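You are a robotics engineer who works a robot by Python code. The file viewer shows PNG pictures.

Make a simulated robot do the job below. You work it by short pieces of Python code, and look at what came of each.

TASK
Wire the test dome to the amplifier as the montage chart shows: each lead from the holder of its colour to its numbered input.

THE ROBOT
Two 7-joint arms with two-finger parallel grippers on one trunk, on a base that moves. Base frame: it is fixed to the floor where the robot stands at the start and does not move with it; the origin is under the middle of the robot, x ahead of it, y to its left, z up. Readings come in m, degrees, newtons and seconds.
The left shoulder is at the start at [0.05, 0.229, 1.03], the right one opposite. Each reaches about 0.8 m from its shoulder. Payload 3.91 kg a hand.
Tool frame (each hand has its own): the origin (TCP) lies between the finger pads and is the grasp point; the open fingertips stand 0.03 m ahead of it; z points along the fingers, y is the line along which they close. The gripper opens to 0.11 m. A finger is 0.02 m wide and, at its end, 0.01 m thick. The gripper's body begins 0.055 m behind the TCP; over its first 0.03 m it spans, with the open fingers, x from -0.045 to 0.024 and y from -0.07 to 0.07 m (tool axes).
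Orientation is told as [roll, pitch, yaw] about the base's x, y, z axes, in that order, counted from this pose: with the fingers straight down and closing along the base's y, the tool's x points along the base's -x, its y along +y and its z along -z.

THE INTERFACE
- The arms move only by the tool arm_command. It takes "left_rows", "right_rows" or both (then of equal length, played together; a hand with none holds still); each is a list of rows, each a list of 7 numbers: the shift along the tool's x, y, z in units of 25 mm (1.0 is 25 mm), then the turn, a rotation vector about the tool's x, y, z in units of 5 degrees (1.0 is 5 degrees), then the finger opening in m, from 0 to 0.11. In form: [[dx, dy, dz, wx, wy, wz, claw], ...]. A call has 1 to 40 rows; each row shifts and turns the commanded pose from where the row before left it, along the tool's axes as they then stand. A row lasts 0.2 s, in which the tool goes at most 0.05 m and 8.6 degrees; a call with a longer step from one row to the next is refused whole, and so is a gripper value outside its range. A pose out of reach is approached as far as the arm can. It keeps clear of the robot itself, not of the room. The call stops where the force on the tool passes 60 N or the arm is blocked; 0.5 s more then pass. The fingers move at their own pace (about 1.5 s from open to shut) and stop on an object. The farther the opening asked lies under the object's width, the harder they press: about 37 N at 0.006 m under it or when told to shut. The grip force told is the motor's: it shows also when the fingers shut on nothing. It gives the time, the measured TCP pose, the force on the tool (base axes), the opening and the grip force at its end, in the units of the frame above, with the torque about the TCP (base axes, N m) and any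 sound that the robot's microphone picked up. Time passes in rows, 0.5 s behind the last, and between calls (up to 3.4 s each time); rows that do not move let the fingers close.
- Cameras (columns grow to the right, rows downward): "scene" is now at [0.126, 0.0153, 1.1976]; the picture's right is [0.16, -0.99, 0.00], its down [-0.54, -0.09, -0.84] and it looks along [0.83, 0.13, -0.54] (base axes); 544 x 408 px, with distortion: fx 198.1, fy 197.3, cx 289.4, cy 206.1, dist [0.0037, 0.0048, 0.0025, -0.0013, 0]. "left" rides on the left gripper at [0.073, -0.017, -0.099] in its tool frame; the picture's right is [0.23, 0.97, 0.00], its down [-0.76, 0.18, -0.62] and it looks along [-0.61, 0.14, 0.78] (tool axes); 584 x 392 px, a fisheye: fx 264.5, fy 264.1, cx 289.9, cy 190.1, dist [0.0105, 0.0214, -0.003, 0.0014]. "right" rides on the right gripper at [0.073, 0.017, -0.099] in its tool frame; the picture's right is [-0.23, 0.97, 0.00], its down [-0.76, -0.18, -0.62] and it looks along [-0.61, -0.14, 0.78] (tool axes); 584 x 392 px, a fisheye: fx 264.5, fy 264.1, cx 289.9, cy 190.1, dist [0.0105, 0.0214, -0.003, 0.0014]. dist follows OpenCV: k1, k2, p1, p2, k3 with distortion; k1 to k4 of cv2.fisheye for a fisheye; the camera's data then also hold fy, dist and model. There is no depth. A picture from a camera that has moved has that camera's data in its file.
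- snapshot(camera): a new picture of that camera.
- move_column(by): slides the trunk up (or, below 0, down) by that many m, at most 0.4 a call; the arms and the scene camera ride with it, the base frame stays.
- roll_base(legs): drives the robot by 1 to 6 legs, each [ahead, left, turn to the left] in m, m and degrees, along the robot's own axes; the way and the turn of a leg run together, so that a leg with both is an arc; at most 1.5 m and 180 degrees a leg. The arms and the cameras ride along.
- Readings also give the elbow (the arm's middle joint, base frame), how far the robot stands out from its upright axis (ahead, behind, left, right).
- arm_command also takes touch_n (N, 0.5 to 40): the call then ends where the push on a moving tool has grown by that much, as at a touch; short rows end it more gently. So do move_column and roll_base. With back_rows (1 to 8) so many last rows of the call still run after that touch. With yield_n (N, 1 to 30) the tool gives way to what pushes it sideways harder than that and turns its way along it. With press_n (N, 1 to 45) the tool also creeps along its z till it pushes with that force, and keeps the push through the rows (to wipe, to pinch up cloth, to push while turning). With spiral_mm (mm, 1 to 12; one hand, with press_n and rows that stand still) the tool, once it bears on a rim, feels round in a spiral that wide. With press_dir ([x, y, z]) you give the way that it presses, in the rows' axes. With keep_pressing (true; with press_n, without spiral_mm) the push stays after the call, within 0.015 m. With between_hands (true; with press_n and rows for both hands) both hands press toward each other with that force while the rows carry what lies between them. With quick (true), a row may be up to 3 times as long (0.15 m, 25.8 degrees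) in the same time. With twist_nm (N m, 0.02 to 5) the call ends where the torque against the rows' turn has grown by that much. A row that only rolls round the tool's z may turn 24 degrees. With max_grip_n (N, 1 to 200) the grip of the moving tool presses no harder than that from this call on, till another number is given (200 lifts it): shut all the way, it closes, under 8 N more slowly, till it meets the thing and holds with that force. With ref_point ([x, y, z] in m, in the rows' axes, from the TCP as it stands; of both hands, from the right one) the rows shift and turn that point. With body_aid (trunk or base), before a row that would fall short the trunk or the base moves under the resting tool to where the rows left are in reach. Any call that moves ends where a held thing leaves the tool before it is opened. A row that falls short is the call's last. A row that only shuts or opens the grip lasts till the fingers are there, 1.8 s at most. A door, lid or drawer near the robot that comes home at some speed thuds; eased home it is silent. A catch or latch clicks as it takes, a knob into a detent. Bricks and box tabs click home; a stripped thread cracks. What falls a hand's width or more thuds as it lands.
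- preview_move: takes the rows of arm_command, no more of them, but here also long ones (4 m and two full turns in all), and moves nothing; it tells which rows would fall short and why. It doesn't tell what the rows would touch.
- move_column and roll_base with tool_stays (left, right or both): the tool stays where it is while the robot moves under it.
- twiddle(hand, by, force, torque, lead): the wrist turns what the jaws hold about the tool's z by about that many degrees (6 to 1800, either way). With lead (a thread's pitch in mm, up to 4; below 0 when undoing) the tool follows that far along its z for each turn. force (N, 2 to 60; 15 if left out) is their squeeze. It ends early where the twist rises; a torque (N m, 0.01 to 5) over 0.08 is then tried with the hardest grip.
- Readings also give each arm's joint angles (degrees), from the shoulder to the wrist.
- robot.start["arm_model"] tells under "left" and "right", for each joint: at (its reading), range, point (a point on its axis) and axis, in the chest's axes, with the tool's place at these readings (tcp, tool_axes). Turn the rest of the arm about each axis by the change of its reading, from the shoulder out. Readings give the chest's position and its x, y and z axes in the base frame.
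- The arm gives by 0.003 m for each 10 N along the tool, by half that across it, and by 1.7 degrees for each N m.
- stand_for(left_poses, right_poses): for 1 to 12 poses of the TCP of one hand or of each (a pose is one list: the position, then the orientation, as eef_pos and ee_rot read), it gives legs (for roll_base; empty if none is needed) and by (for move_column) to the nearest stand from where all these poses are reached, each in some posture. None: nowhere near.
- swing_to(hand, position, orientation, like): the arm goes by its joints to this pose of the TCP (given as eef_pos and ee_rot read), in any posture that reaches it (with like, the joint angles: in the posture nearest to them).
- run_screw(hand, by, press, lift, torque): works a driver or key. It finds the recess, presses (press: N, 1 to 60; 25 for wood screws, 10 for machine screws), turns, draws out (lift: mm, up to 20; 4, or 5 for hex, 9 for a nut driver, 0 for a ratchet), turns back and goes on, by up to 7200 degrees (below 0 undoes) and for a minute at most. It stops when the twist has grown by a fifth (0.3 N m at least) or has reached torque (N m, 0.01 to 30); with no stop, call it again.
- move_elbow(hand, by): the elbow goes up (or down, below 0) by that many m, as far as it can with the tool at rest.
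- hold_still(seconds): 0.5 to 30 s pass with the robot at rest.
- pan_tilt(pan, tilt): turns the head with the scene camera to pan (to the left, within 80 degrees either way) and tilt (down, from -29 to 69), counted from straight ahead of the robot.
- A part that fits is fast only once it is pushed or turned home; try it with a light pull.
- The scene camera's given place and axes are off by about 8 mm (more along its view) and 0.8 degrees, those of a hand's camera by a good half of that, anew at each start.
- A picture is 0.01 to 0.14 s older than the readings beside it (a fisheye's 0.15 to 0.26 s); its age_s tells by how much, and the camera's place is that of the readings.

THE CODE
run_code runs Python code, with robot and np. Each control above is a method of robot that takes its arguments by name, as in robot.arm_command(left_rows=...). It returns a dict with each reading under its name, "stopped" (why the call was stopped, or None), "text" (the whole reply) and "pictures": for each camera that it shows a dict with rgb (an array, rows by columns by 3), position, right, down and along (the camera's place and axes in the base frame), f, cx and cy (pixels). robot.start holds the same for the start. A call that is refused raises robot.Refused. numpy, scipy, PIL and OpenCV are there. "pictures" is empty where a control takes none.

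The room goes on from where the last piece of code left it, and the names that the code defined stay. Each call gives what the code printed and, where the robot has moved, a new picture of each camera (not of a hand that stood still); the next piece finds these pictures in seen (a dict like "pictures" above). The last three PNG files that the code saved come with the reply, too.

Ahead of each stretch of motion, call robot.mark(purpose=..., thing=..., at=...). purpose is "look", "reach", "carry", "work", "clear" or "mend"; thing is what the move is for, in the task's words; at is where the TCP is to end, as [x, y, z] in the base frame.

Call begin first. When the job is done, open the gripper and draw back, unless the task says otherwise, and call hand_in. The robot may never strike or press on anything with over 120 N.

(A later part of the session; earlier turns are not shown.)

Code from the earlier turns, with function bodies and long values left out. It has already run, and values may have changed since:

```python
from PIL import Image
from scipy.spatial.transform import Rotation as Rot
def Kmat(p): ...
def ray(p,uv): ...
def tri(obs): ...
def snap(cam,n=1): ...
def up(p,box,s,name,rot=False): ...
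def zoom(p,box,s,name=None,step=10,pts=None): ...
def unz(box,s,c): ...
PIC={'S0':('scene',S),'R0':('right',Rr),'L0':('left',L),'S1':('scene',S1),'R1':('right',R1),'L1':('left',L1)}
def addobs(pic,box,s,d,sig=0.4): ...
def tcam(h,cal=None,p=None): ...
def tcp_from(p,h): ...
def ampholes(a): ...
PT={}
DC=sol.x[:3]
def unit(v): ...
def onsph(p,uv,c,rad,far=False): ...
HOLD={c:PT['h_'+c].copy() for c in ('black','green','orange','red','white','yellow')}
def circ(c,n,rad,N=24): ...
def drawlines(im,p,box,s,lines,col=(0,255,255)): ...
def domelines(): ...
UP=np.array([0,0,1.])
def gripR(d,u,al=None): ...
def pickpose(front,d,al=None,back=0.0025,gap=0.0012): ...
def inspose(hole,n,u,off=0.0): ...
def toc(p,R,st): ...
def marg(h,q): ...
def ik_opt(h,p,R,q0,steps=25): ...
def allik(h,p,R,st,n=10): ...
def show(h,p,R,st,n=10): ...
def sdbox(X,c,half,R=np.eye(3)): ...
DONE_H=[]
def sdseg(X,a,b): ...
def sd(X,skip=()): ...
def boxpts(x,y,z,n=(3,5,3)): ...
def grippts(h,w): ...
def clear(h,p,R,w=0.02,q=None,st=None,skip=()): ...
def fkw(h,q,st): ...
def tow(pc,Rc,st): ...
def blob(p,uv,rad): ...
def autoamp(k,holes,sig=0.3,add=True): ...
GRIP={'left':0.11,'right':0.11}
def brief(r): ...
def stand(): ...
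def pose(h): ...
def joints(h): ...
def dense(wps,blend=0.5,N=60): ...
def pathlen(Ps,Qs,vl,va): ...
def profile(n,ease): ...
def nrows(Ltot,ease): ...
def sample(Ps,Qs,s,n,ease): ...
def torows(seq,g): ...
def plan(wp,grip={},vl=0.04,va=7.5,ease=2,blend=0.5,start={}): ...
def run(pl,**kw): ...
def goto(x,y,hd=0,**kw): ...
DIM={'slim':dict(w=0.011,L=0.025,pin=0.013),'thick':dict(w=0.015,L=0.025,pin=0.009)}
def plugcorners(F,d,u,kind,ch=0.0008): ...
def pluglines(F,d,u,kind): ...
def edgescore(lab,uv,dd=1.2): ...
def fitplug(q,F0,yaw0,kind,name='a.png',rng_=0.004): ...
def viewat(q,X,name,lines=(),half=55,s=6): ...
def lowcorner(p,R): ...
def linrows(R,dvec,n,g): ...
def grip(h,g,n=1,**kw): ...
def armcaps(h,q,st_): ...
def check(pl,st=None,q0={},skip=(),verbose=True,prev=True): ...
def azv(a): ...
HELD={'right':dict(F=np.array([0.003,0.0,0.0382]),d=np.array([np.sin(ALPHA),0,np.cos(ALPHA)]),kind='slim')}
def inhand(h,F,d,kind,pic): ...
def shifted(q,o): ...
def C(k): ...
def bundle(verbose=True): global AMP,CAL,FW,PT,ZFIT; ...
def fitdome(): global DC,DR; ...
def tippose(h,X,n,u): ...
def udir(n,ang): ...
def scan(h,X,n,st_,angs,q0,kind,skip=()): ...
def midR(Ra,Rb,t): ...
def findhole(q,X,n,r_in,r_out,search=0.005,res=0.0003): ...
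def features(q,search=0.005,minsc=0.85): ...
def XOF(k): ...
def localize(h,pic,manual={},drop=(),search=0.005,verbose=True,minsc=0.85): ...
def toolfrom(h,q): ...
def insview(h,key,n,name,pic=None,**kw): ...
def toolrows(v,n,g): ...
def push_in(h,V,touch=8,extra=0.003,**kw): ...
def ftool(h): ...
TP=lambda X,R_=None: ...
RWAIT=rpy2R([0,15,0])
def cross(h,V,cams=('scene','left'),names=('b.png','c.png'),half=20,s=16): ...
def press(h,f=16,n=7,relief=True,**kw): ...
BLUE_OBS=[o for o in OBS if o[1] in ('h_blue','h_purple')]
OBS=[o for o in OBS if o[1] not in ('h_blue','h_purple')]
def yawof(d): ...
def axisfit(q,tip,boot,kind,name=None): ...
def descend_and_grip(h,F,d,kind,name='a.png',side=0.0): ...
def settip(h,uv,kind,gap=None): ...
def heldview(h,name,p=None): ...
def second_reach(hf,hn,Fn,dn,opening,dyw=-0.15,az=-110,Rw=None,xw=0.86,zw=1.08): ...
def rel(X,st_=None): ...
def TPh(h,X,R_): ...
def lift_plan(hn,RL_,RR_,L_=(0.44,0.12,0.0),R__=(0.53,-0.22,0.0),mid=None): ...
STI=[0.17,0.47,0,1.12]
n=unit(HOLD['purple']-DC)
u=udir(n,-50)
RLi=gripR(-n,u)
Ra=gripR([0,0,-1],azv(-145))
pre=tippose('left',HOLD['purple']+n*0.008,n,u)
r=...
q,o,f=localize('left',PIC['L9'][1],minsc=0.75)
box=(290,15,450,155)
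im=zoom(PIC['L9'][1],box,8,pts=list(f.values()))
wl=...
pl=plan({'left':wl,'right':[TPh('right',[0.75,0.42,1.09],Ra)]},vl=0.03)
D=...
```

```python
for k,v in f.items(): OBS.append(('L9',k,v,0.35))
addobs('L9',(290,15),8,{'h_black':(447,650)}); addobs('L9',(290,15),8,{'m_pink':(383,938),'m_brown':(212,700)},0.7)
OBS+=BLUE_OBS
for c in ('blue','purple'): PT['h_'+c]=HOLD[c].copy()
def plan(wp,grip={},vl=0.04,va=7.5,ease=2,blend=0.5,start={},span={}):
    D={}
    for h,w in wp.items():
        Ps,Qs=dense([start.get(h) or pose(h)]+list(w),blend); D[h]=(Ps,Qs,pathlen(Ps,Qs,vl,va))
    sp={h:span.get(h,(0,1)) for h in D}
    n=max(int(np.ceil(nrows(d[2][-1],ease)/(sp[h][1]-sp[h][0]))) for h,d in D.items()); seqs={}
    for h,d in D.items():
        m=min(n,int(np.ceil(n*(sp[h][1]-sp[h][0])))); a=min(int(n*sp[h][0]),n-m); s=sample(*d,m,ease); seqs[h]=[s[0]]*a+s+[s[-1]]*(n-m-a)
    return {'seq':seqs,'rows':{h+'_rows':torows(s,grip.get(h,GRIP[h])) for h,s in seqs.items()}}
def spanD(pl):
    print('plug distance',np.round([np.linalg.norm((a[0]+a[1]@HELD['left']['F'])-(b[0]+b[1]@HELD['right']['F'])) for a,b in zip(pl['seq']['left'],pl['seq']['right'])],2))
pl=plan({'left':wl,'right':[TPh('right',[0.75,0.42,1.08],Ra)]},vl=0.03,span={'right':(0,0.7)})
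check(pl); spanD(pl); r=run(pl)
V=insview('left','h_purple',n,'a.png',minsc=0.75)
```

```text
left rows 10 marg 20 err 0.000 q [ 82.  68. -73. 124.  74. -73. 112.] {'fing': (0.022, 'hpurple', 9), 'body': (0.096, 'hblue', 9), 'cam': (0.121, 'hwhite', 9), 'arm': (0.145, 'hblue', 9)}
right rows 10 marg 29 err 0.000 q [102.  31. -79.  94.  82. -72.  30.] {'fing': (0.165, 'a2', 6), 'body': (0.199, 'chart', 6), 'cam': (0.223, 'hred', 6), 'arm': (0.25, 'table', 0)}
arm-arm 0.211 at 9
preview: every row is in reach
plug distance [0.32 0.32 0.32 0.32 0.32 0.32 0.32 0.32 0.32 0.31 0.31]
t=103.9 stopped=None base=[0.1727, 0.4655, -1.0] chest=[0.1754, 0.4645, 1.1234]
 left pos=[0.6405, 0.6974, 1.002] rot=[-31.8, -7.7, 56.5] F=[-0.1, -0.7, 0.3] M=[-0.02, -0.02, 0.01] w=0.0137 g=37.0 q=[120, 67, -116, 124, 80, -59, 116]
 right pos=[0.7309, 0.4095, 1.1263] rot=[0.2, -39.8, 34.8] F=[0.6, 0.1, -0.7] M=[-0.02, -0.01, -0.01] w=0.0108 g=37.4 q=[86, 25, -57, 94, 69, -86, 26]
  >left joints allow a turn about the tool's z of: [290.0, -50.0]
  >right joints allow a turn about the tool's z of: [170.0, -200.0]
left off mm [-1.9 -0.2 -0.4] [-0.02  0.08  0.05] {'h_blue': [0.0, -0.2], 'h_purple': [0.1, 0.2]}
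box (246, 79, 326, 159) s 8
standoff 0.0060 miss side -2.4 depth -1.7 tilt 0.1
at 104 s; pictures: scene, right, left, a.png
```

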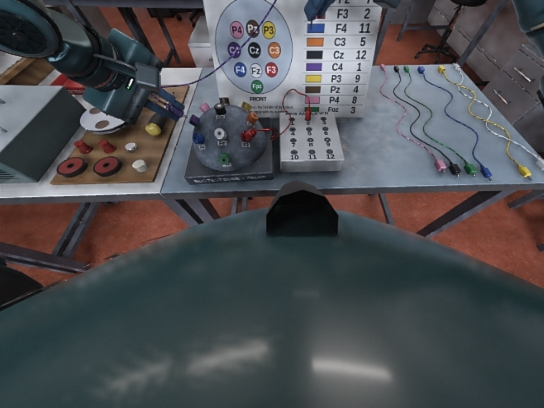

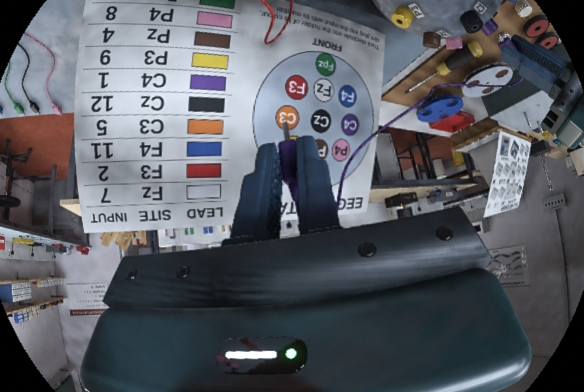

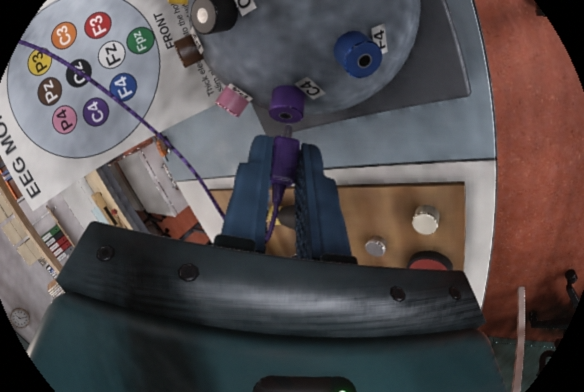

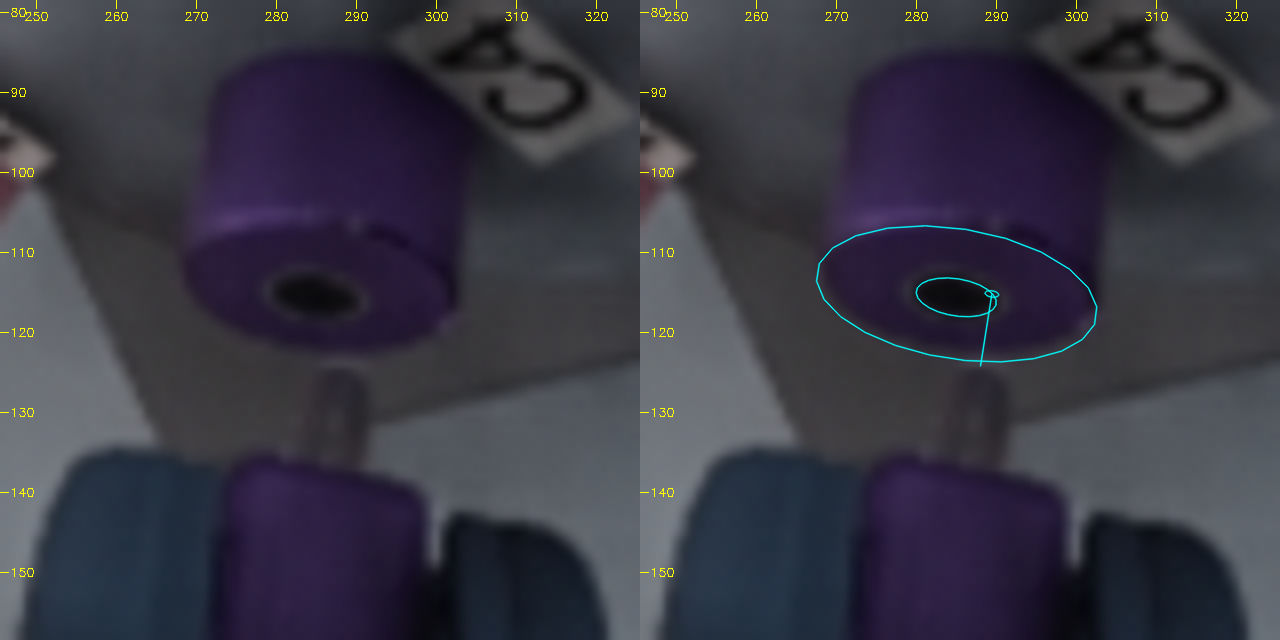

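```python
PIC['L10']=('left',V['pic'])
cross('left',V,cams=('scene','right'),half=16,s=20)
```

```text
scene off mm [ 0.  -0.  -0.2] [-0.    0.02  0.  ] {1: [0.0, -0.1], 3: [-0.0, -0.1], 4: [0.1, 0.1], 5: [-0.1, -0.0], 6: [-0.0, -0.0], 7: [0.0, 0.2], 8: [-0.0, 0.1], 10: [-0.0, 0.1], 11: [-0.0, -0.1], 12: [-0.0, -0.1], 'h_green': [-0.0, -0.0], 'h_white': [0.1, -0.0]}
box (171, 101, 203, 133) s 20
right off mm [-0.7 -0.9 -1.4] [-0.19  0.11  0.02] {'h_yellow': [-0.1, -0.3]}
box (479, 16, 511, 48) s 20
at 104 s; pictures: b.png, c.png
```

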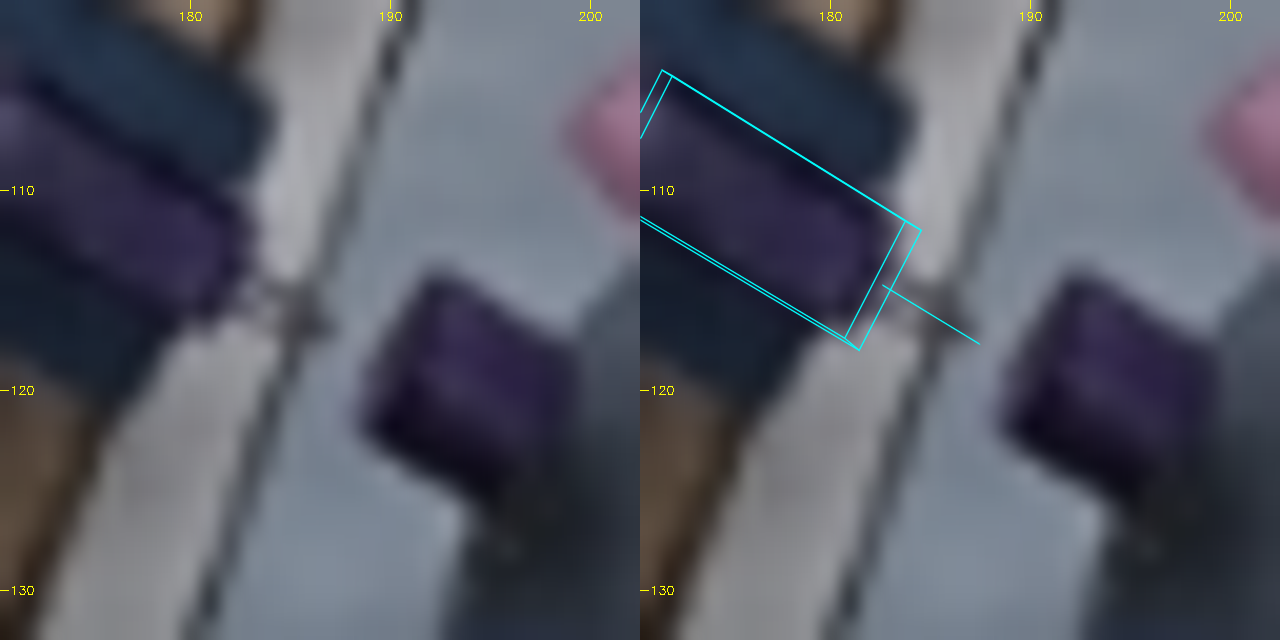

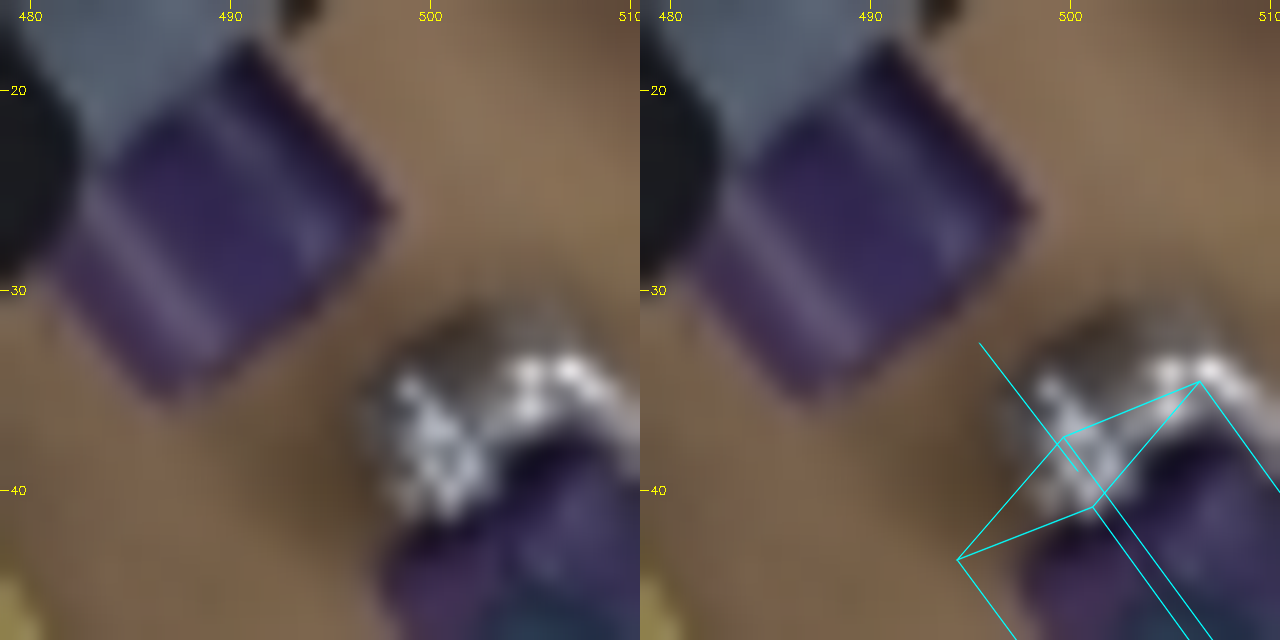

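```python
def push_home(h,V,touch=17,extra=0.009):
    pin=DIM[HELD[h]['kind']]['pin']; d=HELD[h]['d']; a=max(V['s']-0.003,0.0); b=V['s']-a+pin+extra
    rows=toolrows(V['miss']+d*a,max(2,int(np.ceil(a/0.003))),0.0)+toolrows(d*b,int(round(b/0.0015)),0.0)
    r=brief(robot.arm_command(**{h+'_rows':rows},touch_n=touch)); ftool(h); return r
robot.mark(purpose="work",thing="purple lead's electrode into holder C4",at=tippose('left',HOLD['purple']-n*0.01,n,u)[0].round(3).tolist())
r=push_home('left',V)
V2=insview('left','h_purple',n,'a.png',drop=['h_purple'],minsc=0.75)
```

```text
t=108.1 stopped=stopped in row 17 (left hand): the force on the tool changed by as much as was asked; the commanded pose now lies on the row's line, as far along as the tool got base=[0.1727, 0.4654, -1.0] chest=[0.1756, 0.4646, 1.1236]
 left pos=[0.6433, 0.6858, 0.991] rot=[-31.6, -8.0, 56.5] F=[-4.6, 2.7, 2.7] M=[0.07, 0.09, 0.02] w=0.0137 g=36.5 q=[117, 64, -116, 124, 77, -58, 119]
 right pos=[0.7301, 0.4105, 1.1267] rot=[0.2, -39.9, 34.7] F=[0.5, 0.4, -0.1] M=[-0.04, -0.04, 0.02] w=0.0108 g=37.1 q=[86, 25, -57, 94, 69, -86, 26]
  >left joints allow a turn about the tool's z of: [290.0, -50.0]
  >heard: snap
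  >stopped in row 17 (left hand): the force on the tool changed by as much as was asked; the commanded pose now lies on the row's line, as far along as the tool got
force along pin 4.0 side 3.1 depth 3.2
left off mm [-1.  -2.7 -0.6] [-0.08  0.05 -0.02] {'h_blue': [0.0, -0.1]}
box (247, 92, 327, 172) s 8
standoff -0.0097 miss side 0.7 depth -1.3 tilt 0.2
at 108 s; pictures: scene, left, a.png
```

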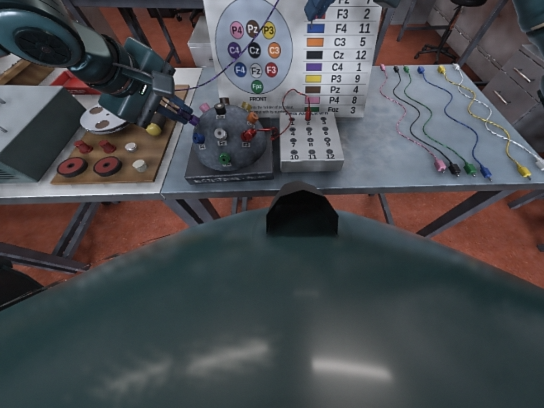

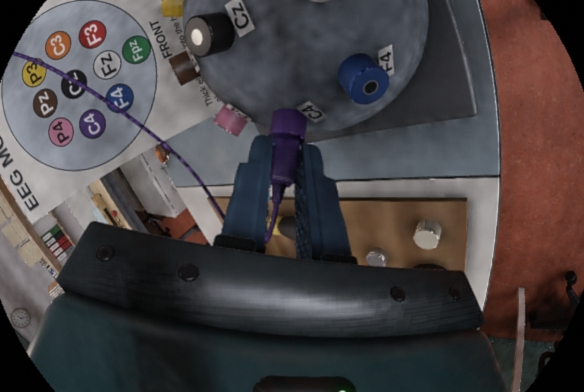

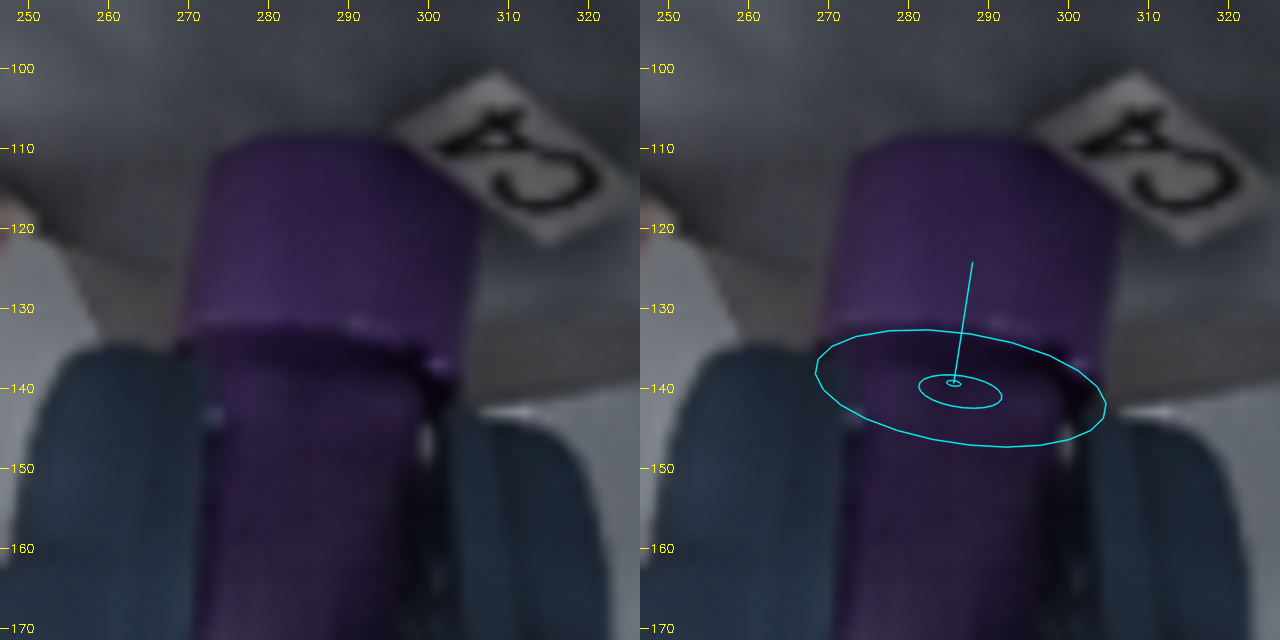

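```python
DONE_H.append('purple')
robot.mark(purpose="clear",thing="purple lead's electrode",at=[0.54,0.63,1.14])
r=grip('left',0.026)
p,R=pose('left'); pw=np.array([0.55,0.64,1.14])
wpL=[(p-R[:,2]*0.055+R[:,0]*0.005,R),(p+np.array([-0.06,0.0,0.11]),midR(R,RWAIT,0.4)),(pw,RWAIT)]
X1=PT[1]+azv(-125)*0.016
wpR=[TPh('right',X1+[-0.005,-0.003,0.10],Ra),TPh('right',X1+[0,0,0.03],Ra),TPh('right',X1+[0,0,0.008],Ra)]
pl=plan({'left':wpL,'right':wpR},vl=0.03,span={'right':(0.15,1)})
check(pl)
robot.mark(purpose="carry",thing="purple lead's plug to input 1",at=wpR[-1][0].round(3).tolist())
r=run(pl)
V=insview('right',1,UP,'a.png',drop=[1])
up(snap('left',2),(60,90,340,270),5,'b.png',True); up(snap('scene',2),(160,50,360,185),7,'c.png')
```

```text
t=109.1 stopped=None base=[0.1727, 0.4655, -1.0] chest=[0.1754, 0.4645, 1.1227]
 left pos=[0.6455, 0.6863, 0.9915] rot=[-31.6, -8.1, 56.5] F=[0.1, -0.8, 0.2] M=[0.02, -0.01, -0.02] w=0.0257 g=0.1 q=[117, 64, -116, 124, 77, -58, 119]
 right pos=[0.7306, 0.4105, 1.1264] rot=[0.2, -39.9, 34.7] F=[0.2, 0.3, 0.2] M=[0.04, -0.04, 0.0] w=0.0108 g=36.7 q=[86, 25, -57, 94, 69, -86, 26]
  >left joints allow a turn about the tool's z of: [290.0, -50.0]
left rows 13 marg 9 err 0.000 q [ 128.   41. -102.   99.  133. -106.   61.] {'fing': (0.001, 'hpurple', 0), 'body': (0.073, 'hpurple', 0), 'cam': (0.117, 'hwhite', 0), 'arm': (0.118, 'hpurple', 0)}
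right rows 13 marg 34 err 0.000 q [ 75.  31. -77. 103.  56. -65.  37.] {'fing': (0.013, 'a2', 11), 'body': (0.073, 'hred', 12), 'cam': (0.061, 'amp', 12), 'arm': (0.118, 'amp', 12)}
arm-arm 0.169 at 7
preview: every row is in reach
t=112.2 stopped=None base=[0.1727, 0.4655, -1.0] chest=[0.1753, 0.4662, 1.1228]
 left pos=[0.5508, 0.6423, 1.1405] rot=[-0.3, 15.0, -0.3] F=[-0.6, -0.1, 0.1] M=[0.02, 0.0, 0.01] w=0.0257 g=0.0 q=[128, 42, -102, 99, 133, -106, 60]
 right pos=[0.7164, 0.4289, 0.9472] rot=[0.2, -39.9, 34.7] F=[-0.7, 0.8, -0.9] M=[-0.01, -0.02, 0.0] w=0.0108 g=36.7 q=[67, 29, -67, 102, 52, -71, 32]
  >left joints allow a turn about the tool's z of: [240.0, -130.0]
  >right joints allow a turn about the tool's z of: [190.0, -250.0]
right off mm [-0.3 -2.9 -0.9] [-0.03  0.07 -0.04] {3: [-0.1, -0.0], 4: [0.1, 0.0], 5: [0.3, -0.1], 7: [0.1, -0.4], 8: [-0.3, 0.1], 'h_orange': [-0.1, 0.2]}
box (250, 81, 330, 161) s 8
standoff 0.0066 miss side 6.5 depth -15.6 tilt 0.2
at 112 s; pictures: scene, right, left, a.png, b.png, c.png
```

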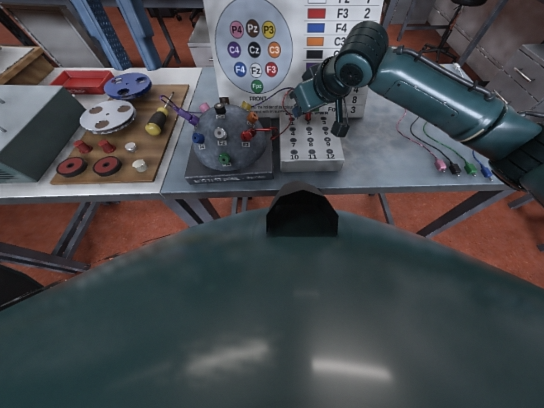

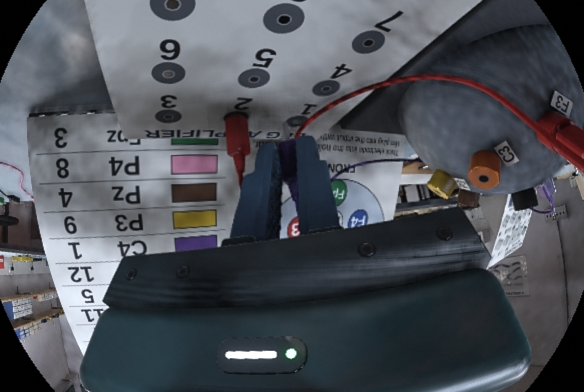

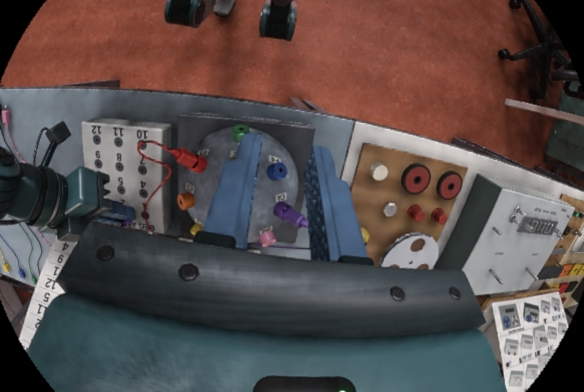

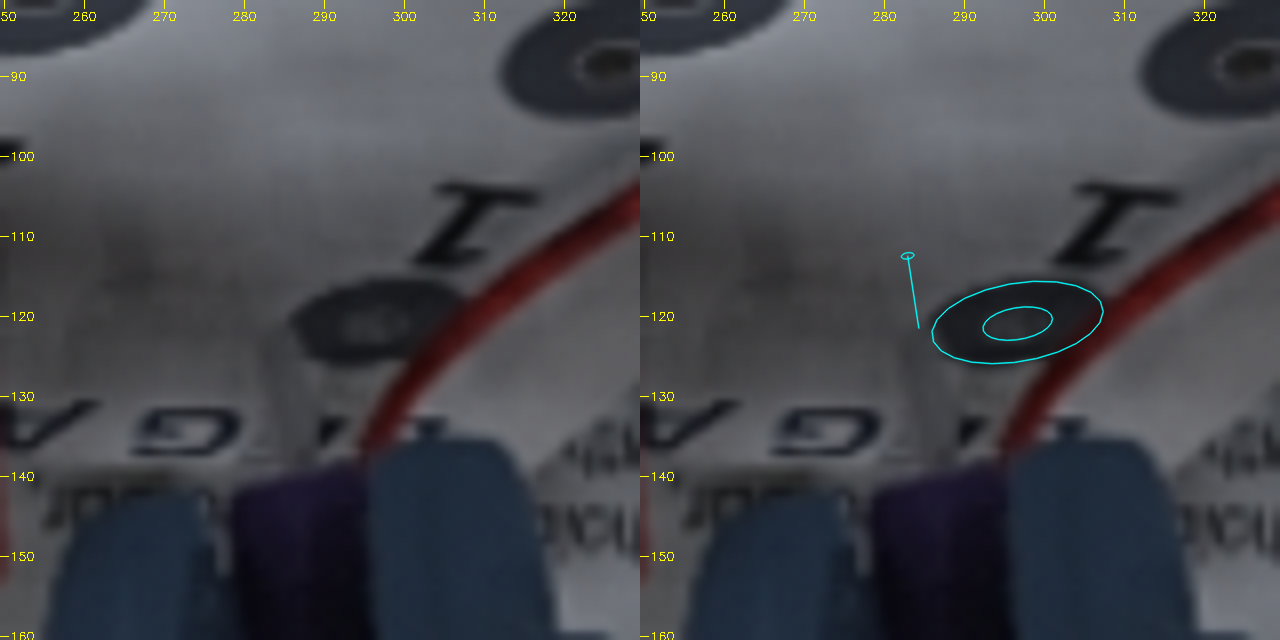

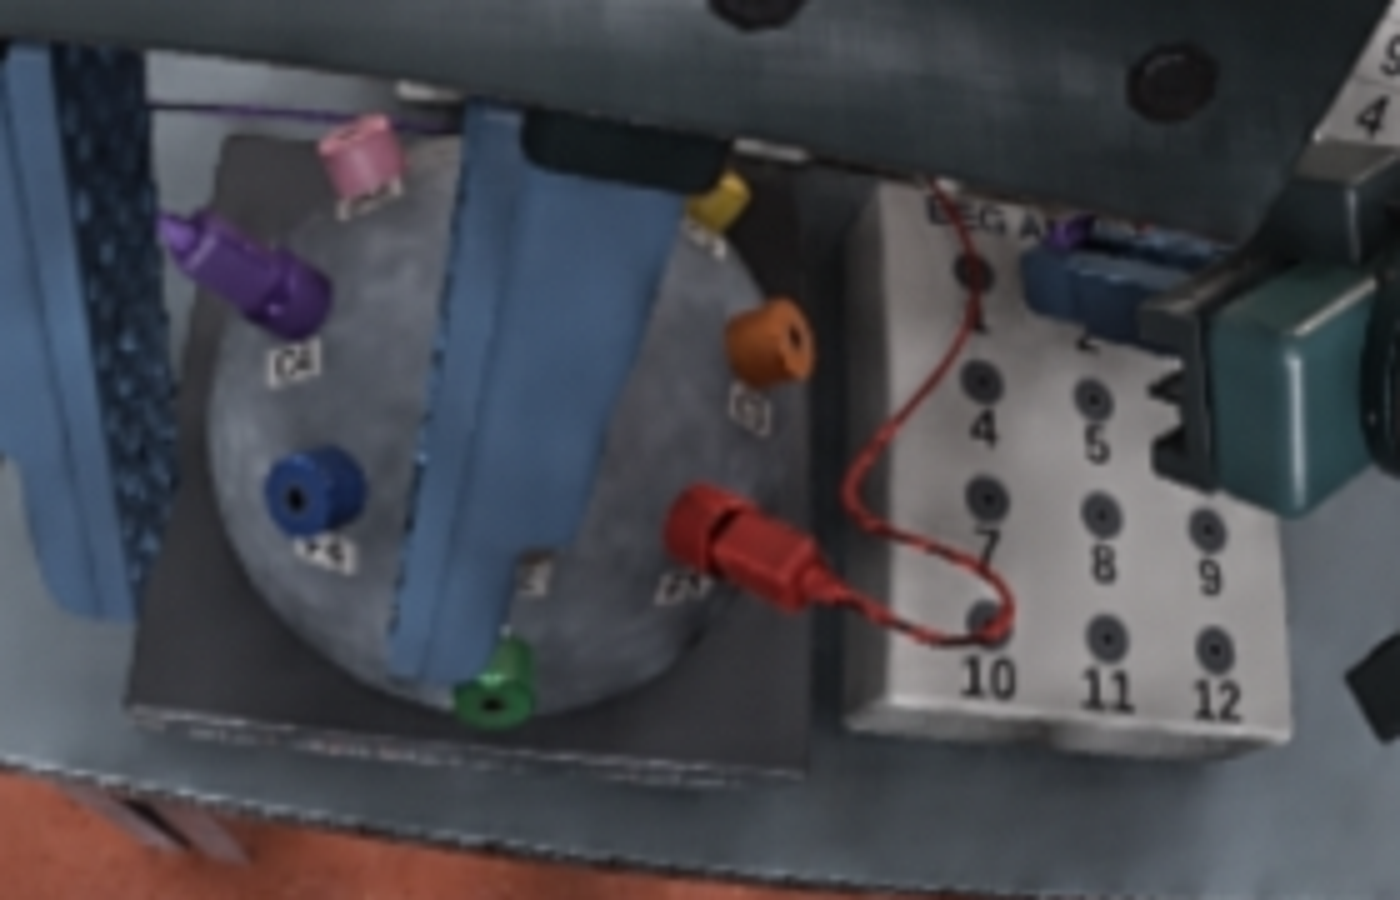

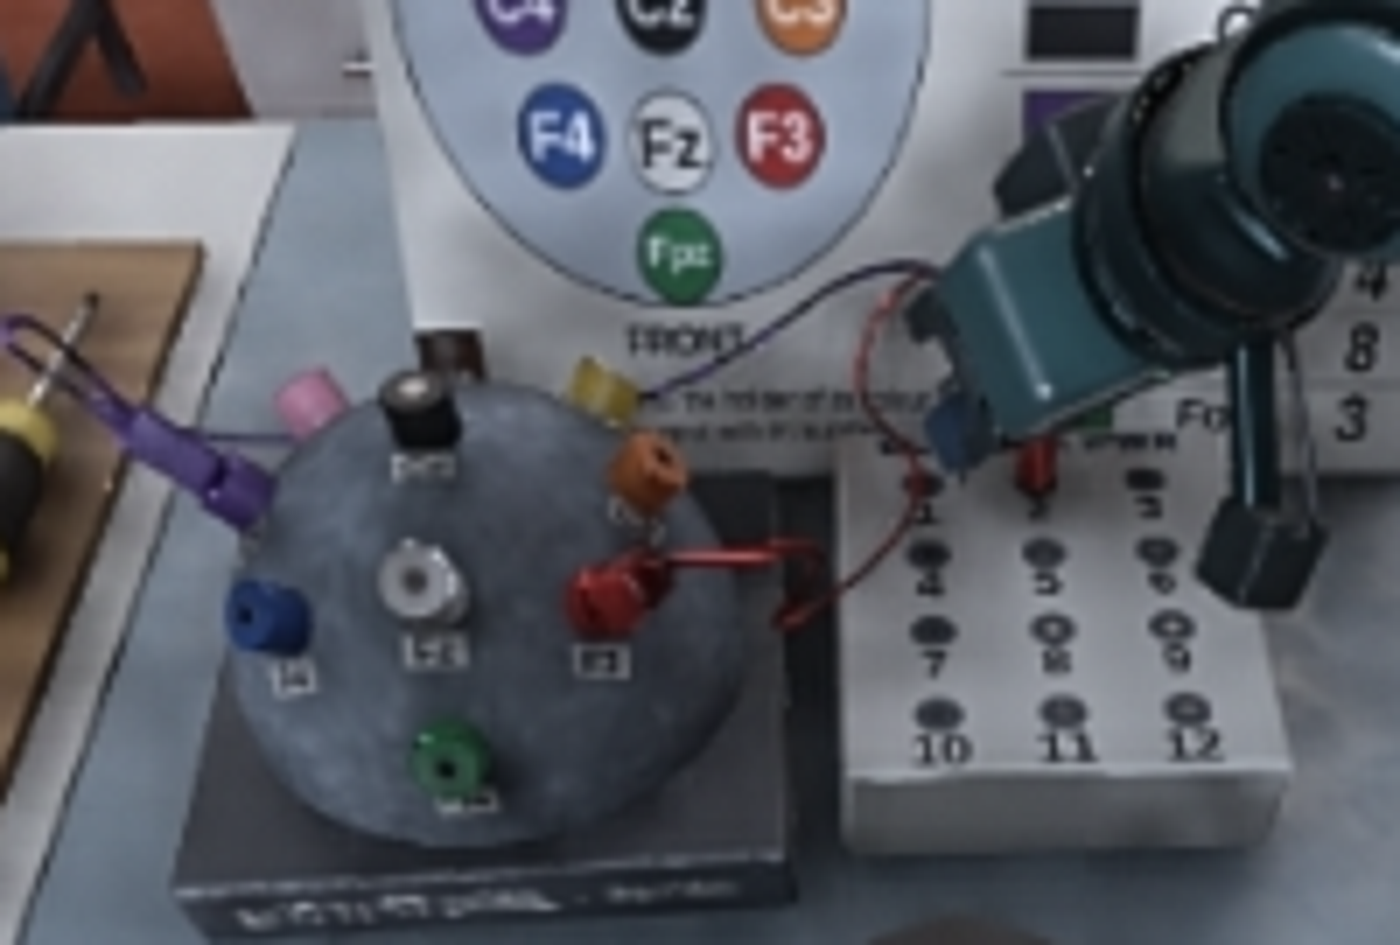

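```python
def curve3d(qa,ua,qb,ub):
    ub=np.array(ub,float); t=np.linspace(0,len(ub)-1,200); ub=np.c_[np.interp(t,range(len(ub)),ub[:,0]),np.interp(t,range(len(ub)),ub[:,1])]; out=[]
    Db=ray(qb,ub)
    for uv in ua:
        da=ray(qa,uv); nn=np.cross(da,Db); nn/=np.linalg.norm(nn,axis=1)[:,None]; e=np.abs(nn@(qb['position']-qa['position'])); j=e.argmin()
        X,_=tri([(qa,uv),(qb,ub[j])]); out.append(np.r_[X,e[j]])
    return np.array(out)
qL,_,_=localize('left',snap('left',2),drop=[1,10])
ub=[unz((60,90),5,(1400-x,900-y)) for x,y in [(935,185),(965,240),(975,275),(972,320),(945,365),(900,420),(850,490)]]
X=curve3d(V['q'],[(296,136),(303,125),(313,116),(329,104),(360,87)],qL,ub)
print(((X[:,:3]-PT[1])*1000).round(1),X[:,3]*1000)
```

```text
left off mm [-0.5 -0.6 -0.3] [-0.06  0.1   0.01] {4: [0.0, 0.1], 5: [0.2, -0.2], 7: [-0.1, -0.0], 8: [-0.1, -0.0], 9: [0.0, -0.0], 11: [0.0, 0.0], 12: [-0.1, 0.0], 'h_green': [-0.1, -0.2], 'h_orange': [0.1, 0.1], 'h_blue': [-0.1, -0.1]}
[[ 17.4   7.6   2.8]
 [ -3.7   2.1   5. ]
 [-15.8   3.1   4.6]
 [-28.6   7.7   2.5]
 [-46.7  19.2  -0.7]] [0.0214 0.0618 0.0181 0.0506 0.0003]
at 112 s; pictures: none, as the robot has not moved
```

```python
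start={'right':(V['p'],V['R'])}
wp=[TPh('right',X1+[0,0,0.0012],Ra),TPh('right',PT[1]+[-0.004,0.005,0.0012],Ra),TPh('right',PT[1]+[-0.004,0.026,0.0012],Ra),TPh('right',PT[1]+[-0.002,0.012,0.003],Ra),TPh('right',PT[1]+[0,0,0.005],Ra)]
pl=plan({'right':wp},vl=0.006,blend=0.2,ease=1,start=start); check(pl)
robot.mark(purpose="work",thing="red cable off input 1",at=wp[-1][0].round(3).tolist())
r=run(pl,touch_n=5)
V=insview('right',1,UP,'a.png')
up(snap('left',2),(60,90,340,270),5,'b.png',True)
```

```text
right rows 13 marg 41 err 0.000 q [ 76.  29. -78. 100.  56. -63.  37.] {'fing': (0.013, 'a2', 0), 'body': (0.043, 'hred', 7), 'cam': (0.055, 'amp', 1), 'arm': (0.094, 'hred', 7)}
arm-arm 0.158 at 7
preview: every row is in reach
t=115.5 stopped=None base=[0.1727, 0.4655, -1.0] chest=[0.1753, 0.466, 1.1228]
 left pos=[0.5508, 0.6421, 1.1404] rot=[-0.3, 15.0, -0.2] F=[0.2, -0.3, -0.1] M=[0.01, 0.0, 0.04] w=0.0257 g=0.0 q=[128, 42, -102, 100, 133, -106, 60]
 right pos=[0.7239, 0.4432, 0.9442] rot=[-0.1, -40.1, 35.2] F=[-0.2, 0.1, 0.3] M=[0.0, 0.0, -0.01] w=0.0108 g=36.4 q=[67, 26, -67, 100, 50, -71, 32]
  >right joints allow a turn about the tool's z of: [190.0, -250.0]
right off mm [-0.8  1.5 -1.7] [0.03 0.13 0.06] {1: [0.1, -0.2], 3: [0.0, -0.0], 'h_orange': [-0.1, 0.0]}
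box (240, 79, 320, 159) s 8
standoff 0.0033 miss side -4.3 depth 1.7 tilt 0.1
at 116 s; pictures: scene, right, a.png, b.png
```

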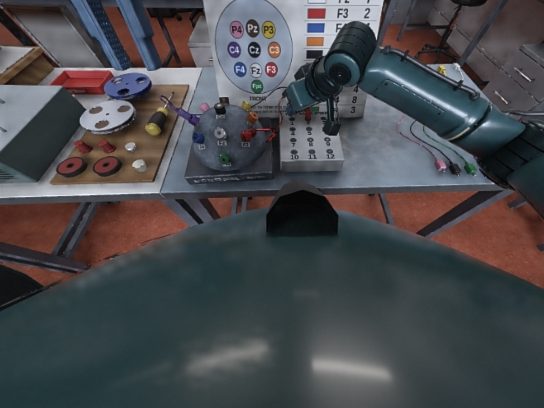

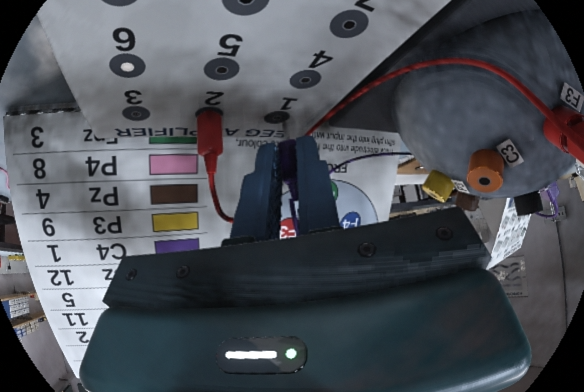

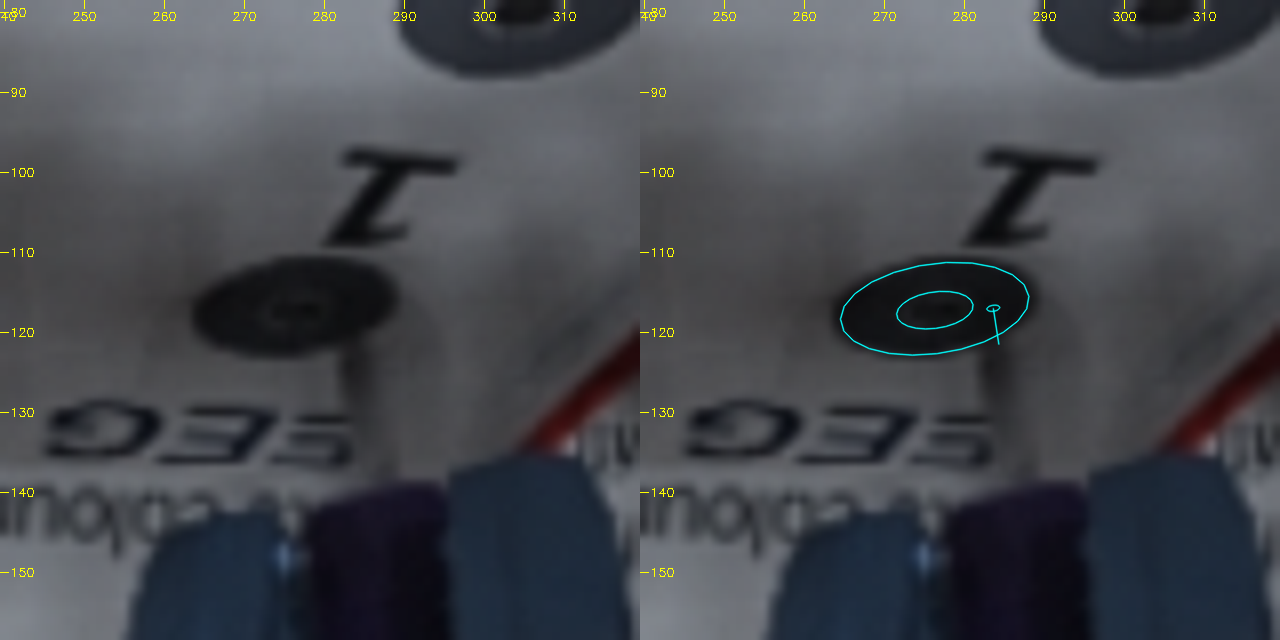

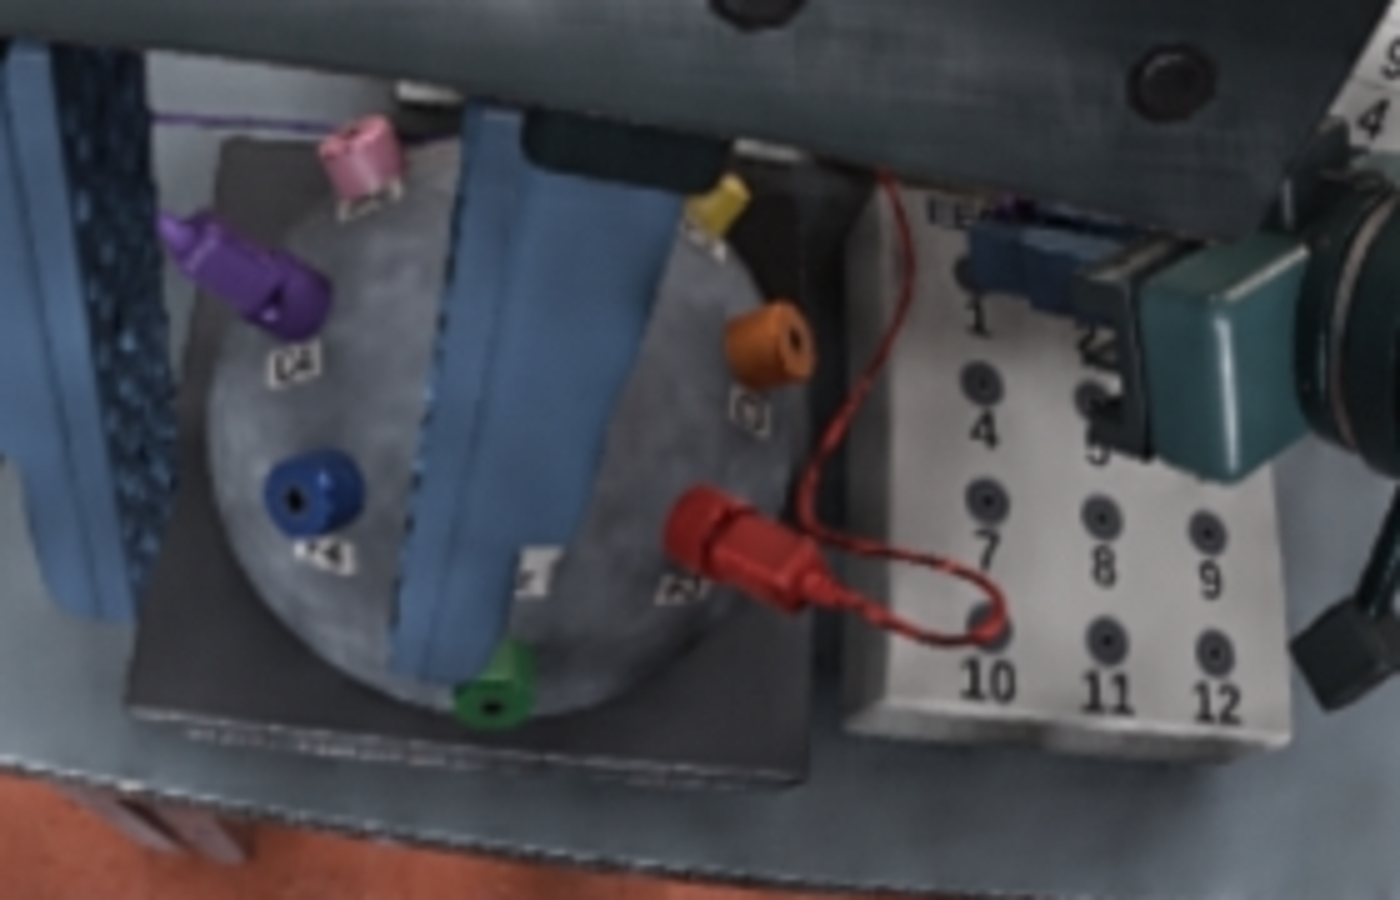

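```python
V=insview('right',1,UP,'a.png',minsc=0.8); print(V['pic']['age_s'],V['p'],pose('right')[0],wp[-1][0])
up(V['pic'],(100,0,400,200),4,'b.png')
```

```text
right off mm [-1.   1.5 -1.8] [0.04 0.09 0.03] {1: [0.2, 0.0], 3: [0.1, 0.2], 4: [-0.9, -0.1], 5: [0.4, -0.0], 7: [0.2, -0.4], 'h_orange': [-0.2, 0.2]}
box (240, 79, 320, 159) s 8
standoff 0.0033 miss side -4.4 depth 1.6 tilt 0.0
0.243 [0.722  0.4441 0.9428] [0.7231 0.4425 0.9447] [0.7231 0.4398 0.9444]
at 116 s; pictures: a.png, b.png
```

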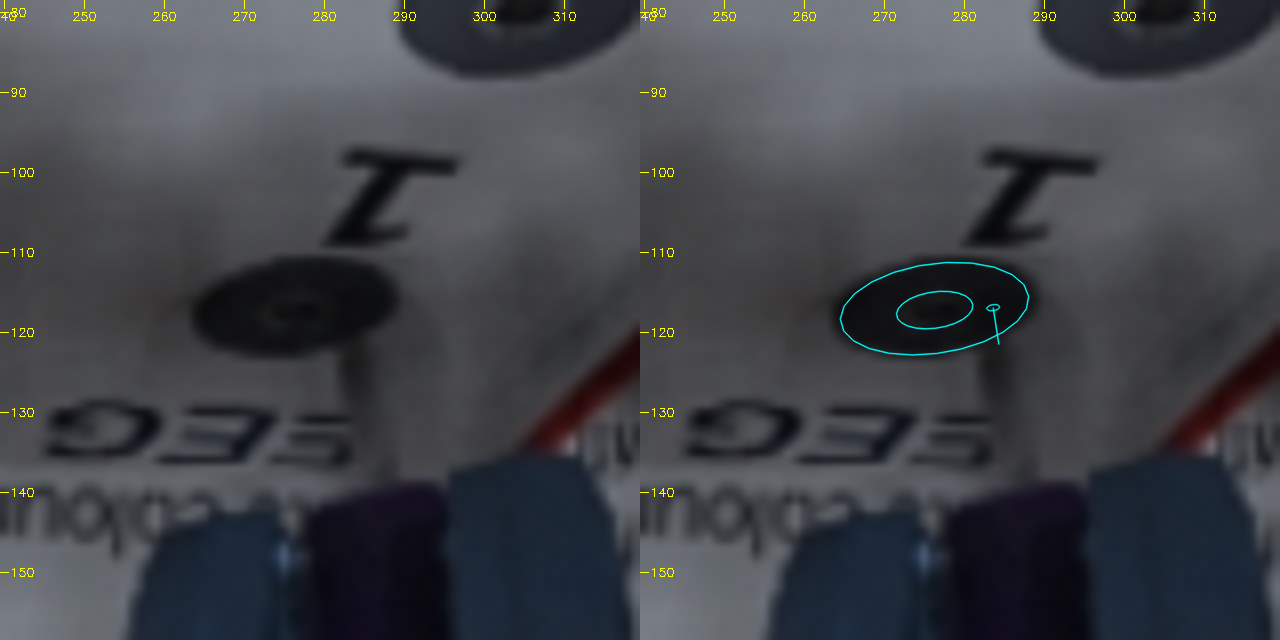

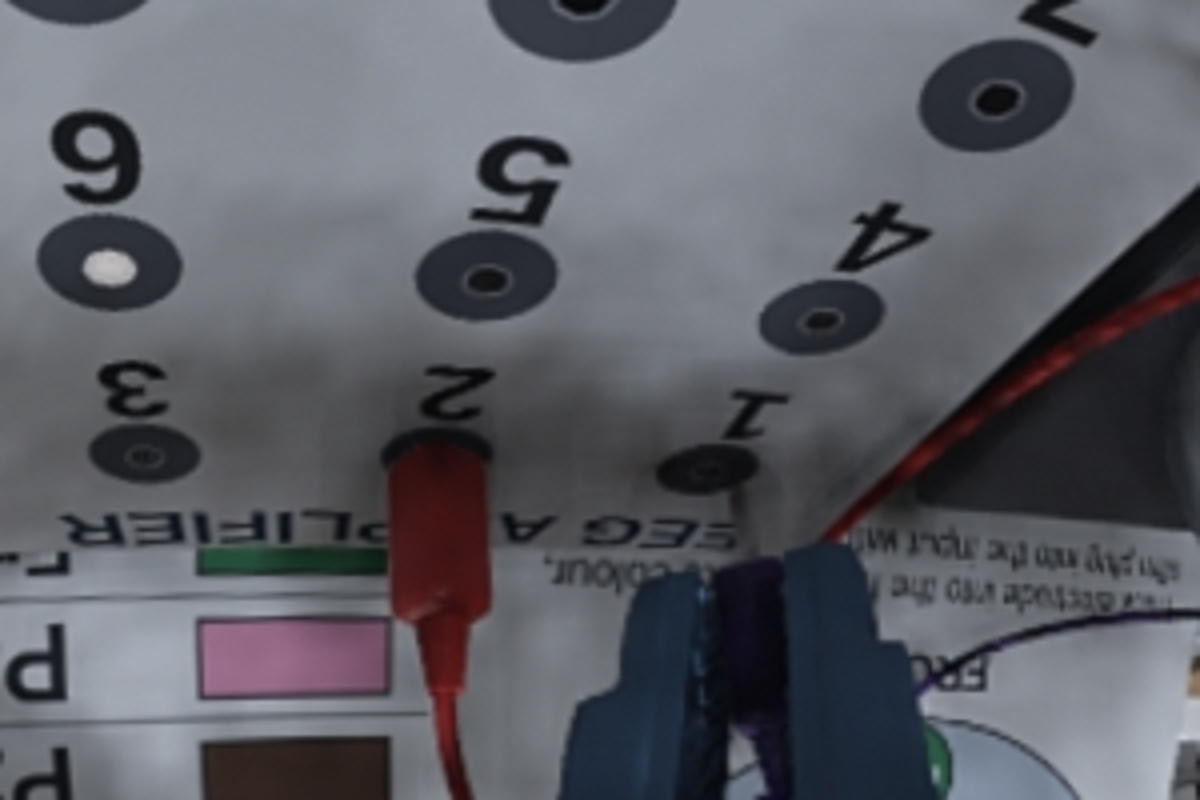

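```python
brief(robot.hold_still(seconds=0.5))
V=insview('right',1,UP,'a.png',minsc=0.8); print(V['pic']['age_s'],V['p'],pose('right')[0],wp[-1][0])
```

```text
t=116.0 stopped=None base=[0.1727, 0.4655, -1.0] chest=[0.1753, 0.4661, 1.1228]
 left pos=[0.5509, 0.6422, 1.1403] rot=[-0.3, 15.0, -0.2] F=[0.2, 0.1, -1.4] M=[0.01, 0.03, 0.0] w=0.0257 g=0.0 q=[128, 42, -102, 100, 133, -106, 60]
 right pos=[0.7239, 0.4434, 0.9439] rot=[0.1, -40.1, 35.1] F=[-0.5, -0.5, -0.2] M=[-0.02, 0.03, -0.03] w=0.0108 g=37.0 q=[67, 26, -67, 100, 50, -71, 32]
right off mm [-1.4 -1.7 -0.7] [-0.02  0.07 -0.01] {1: [0.5, -0.2], 3: [-0.2, 0.1], 4: [-0.7, 0.0], 5: [0.5, 0.1], 7: [-0.0, -0.4], 'h_orange': [-0.1, 0.3]}
box (242, 79, 322, 159) s 8
standoff 0.0040 miss side -2.1 depth -0.6 tilt 0.1
0.218 [0.7217 0.4409 0.9436] [0.7231 0.4427 0.9444] [0.7231 0.4398 0.9444]
at 116 s; pictures: scene, a.png
```

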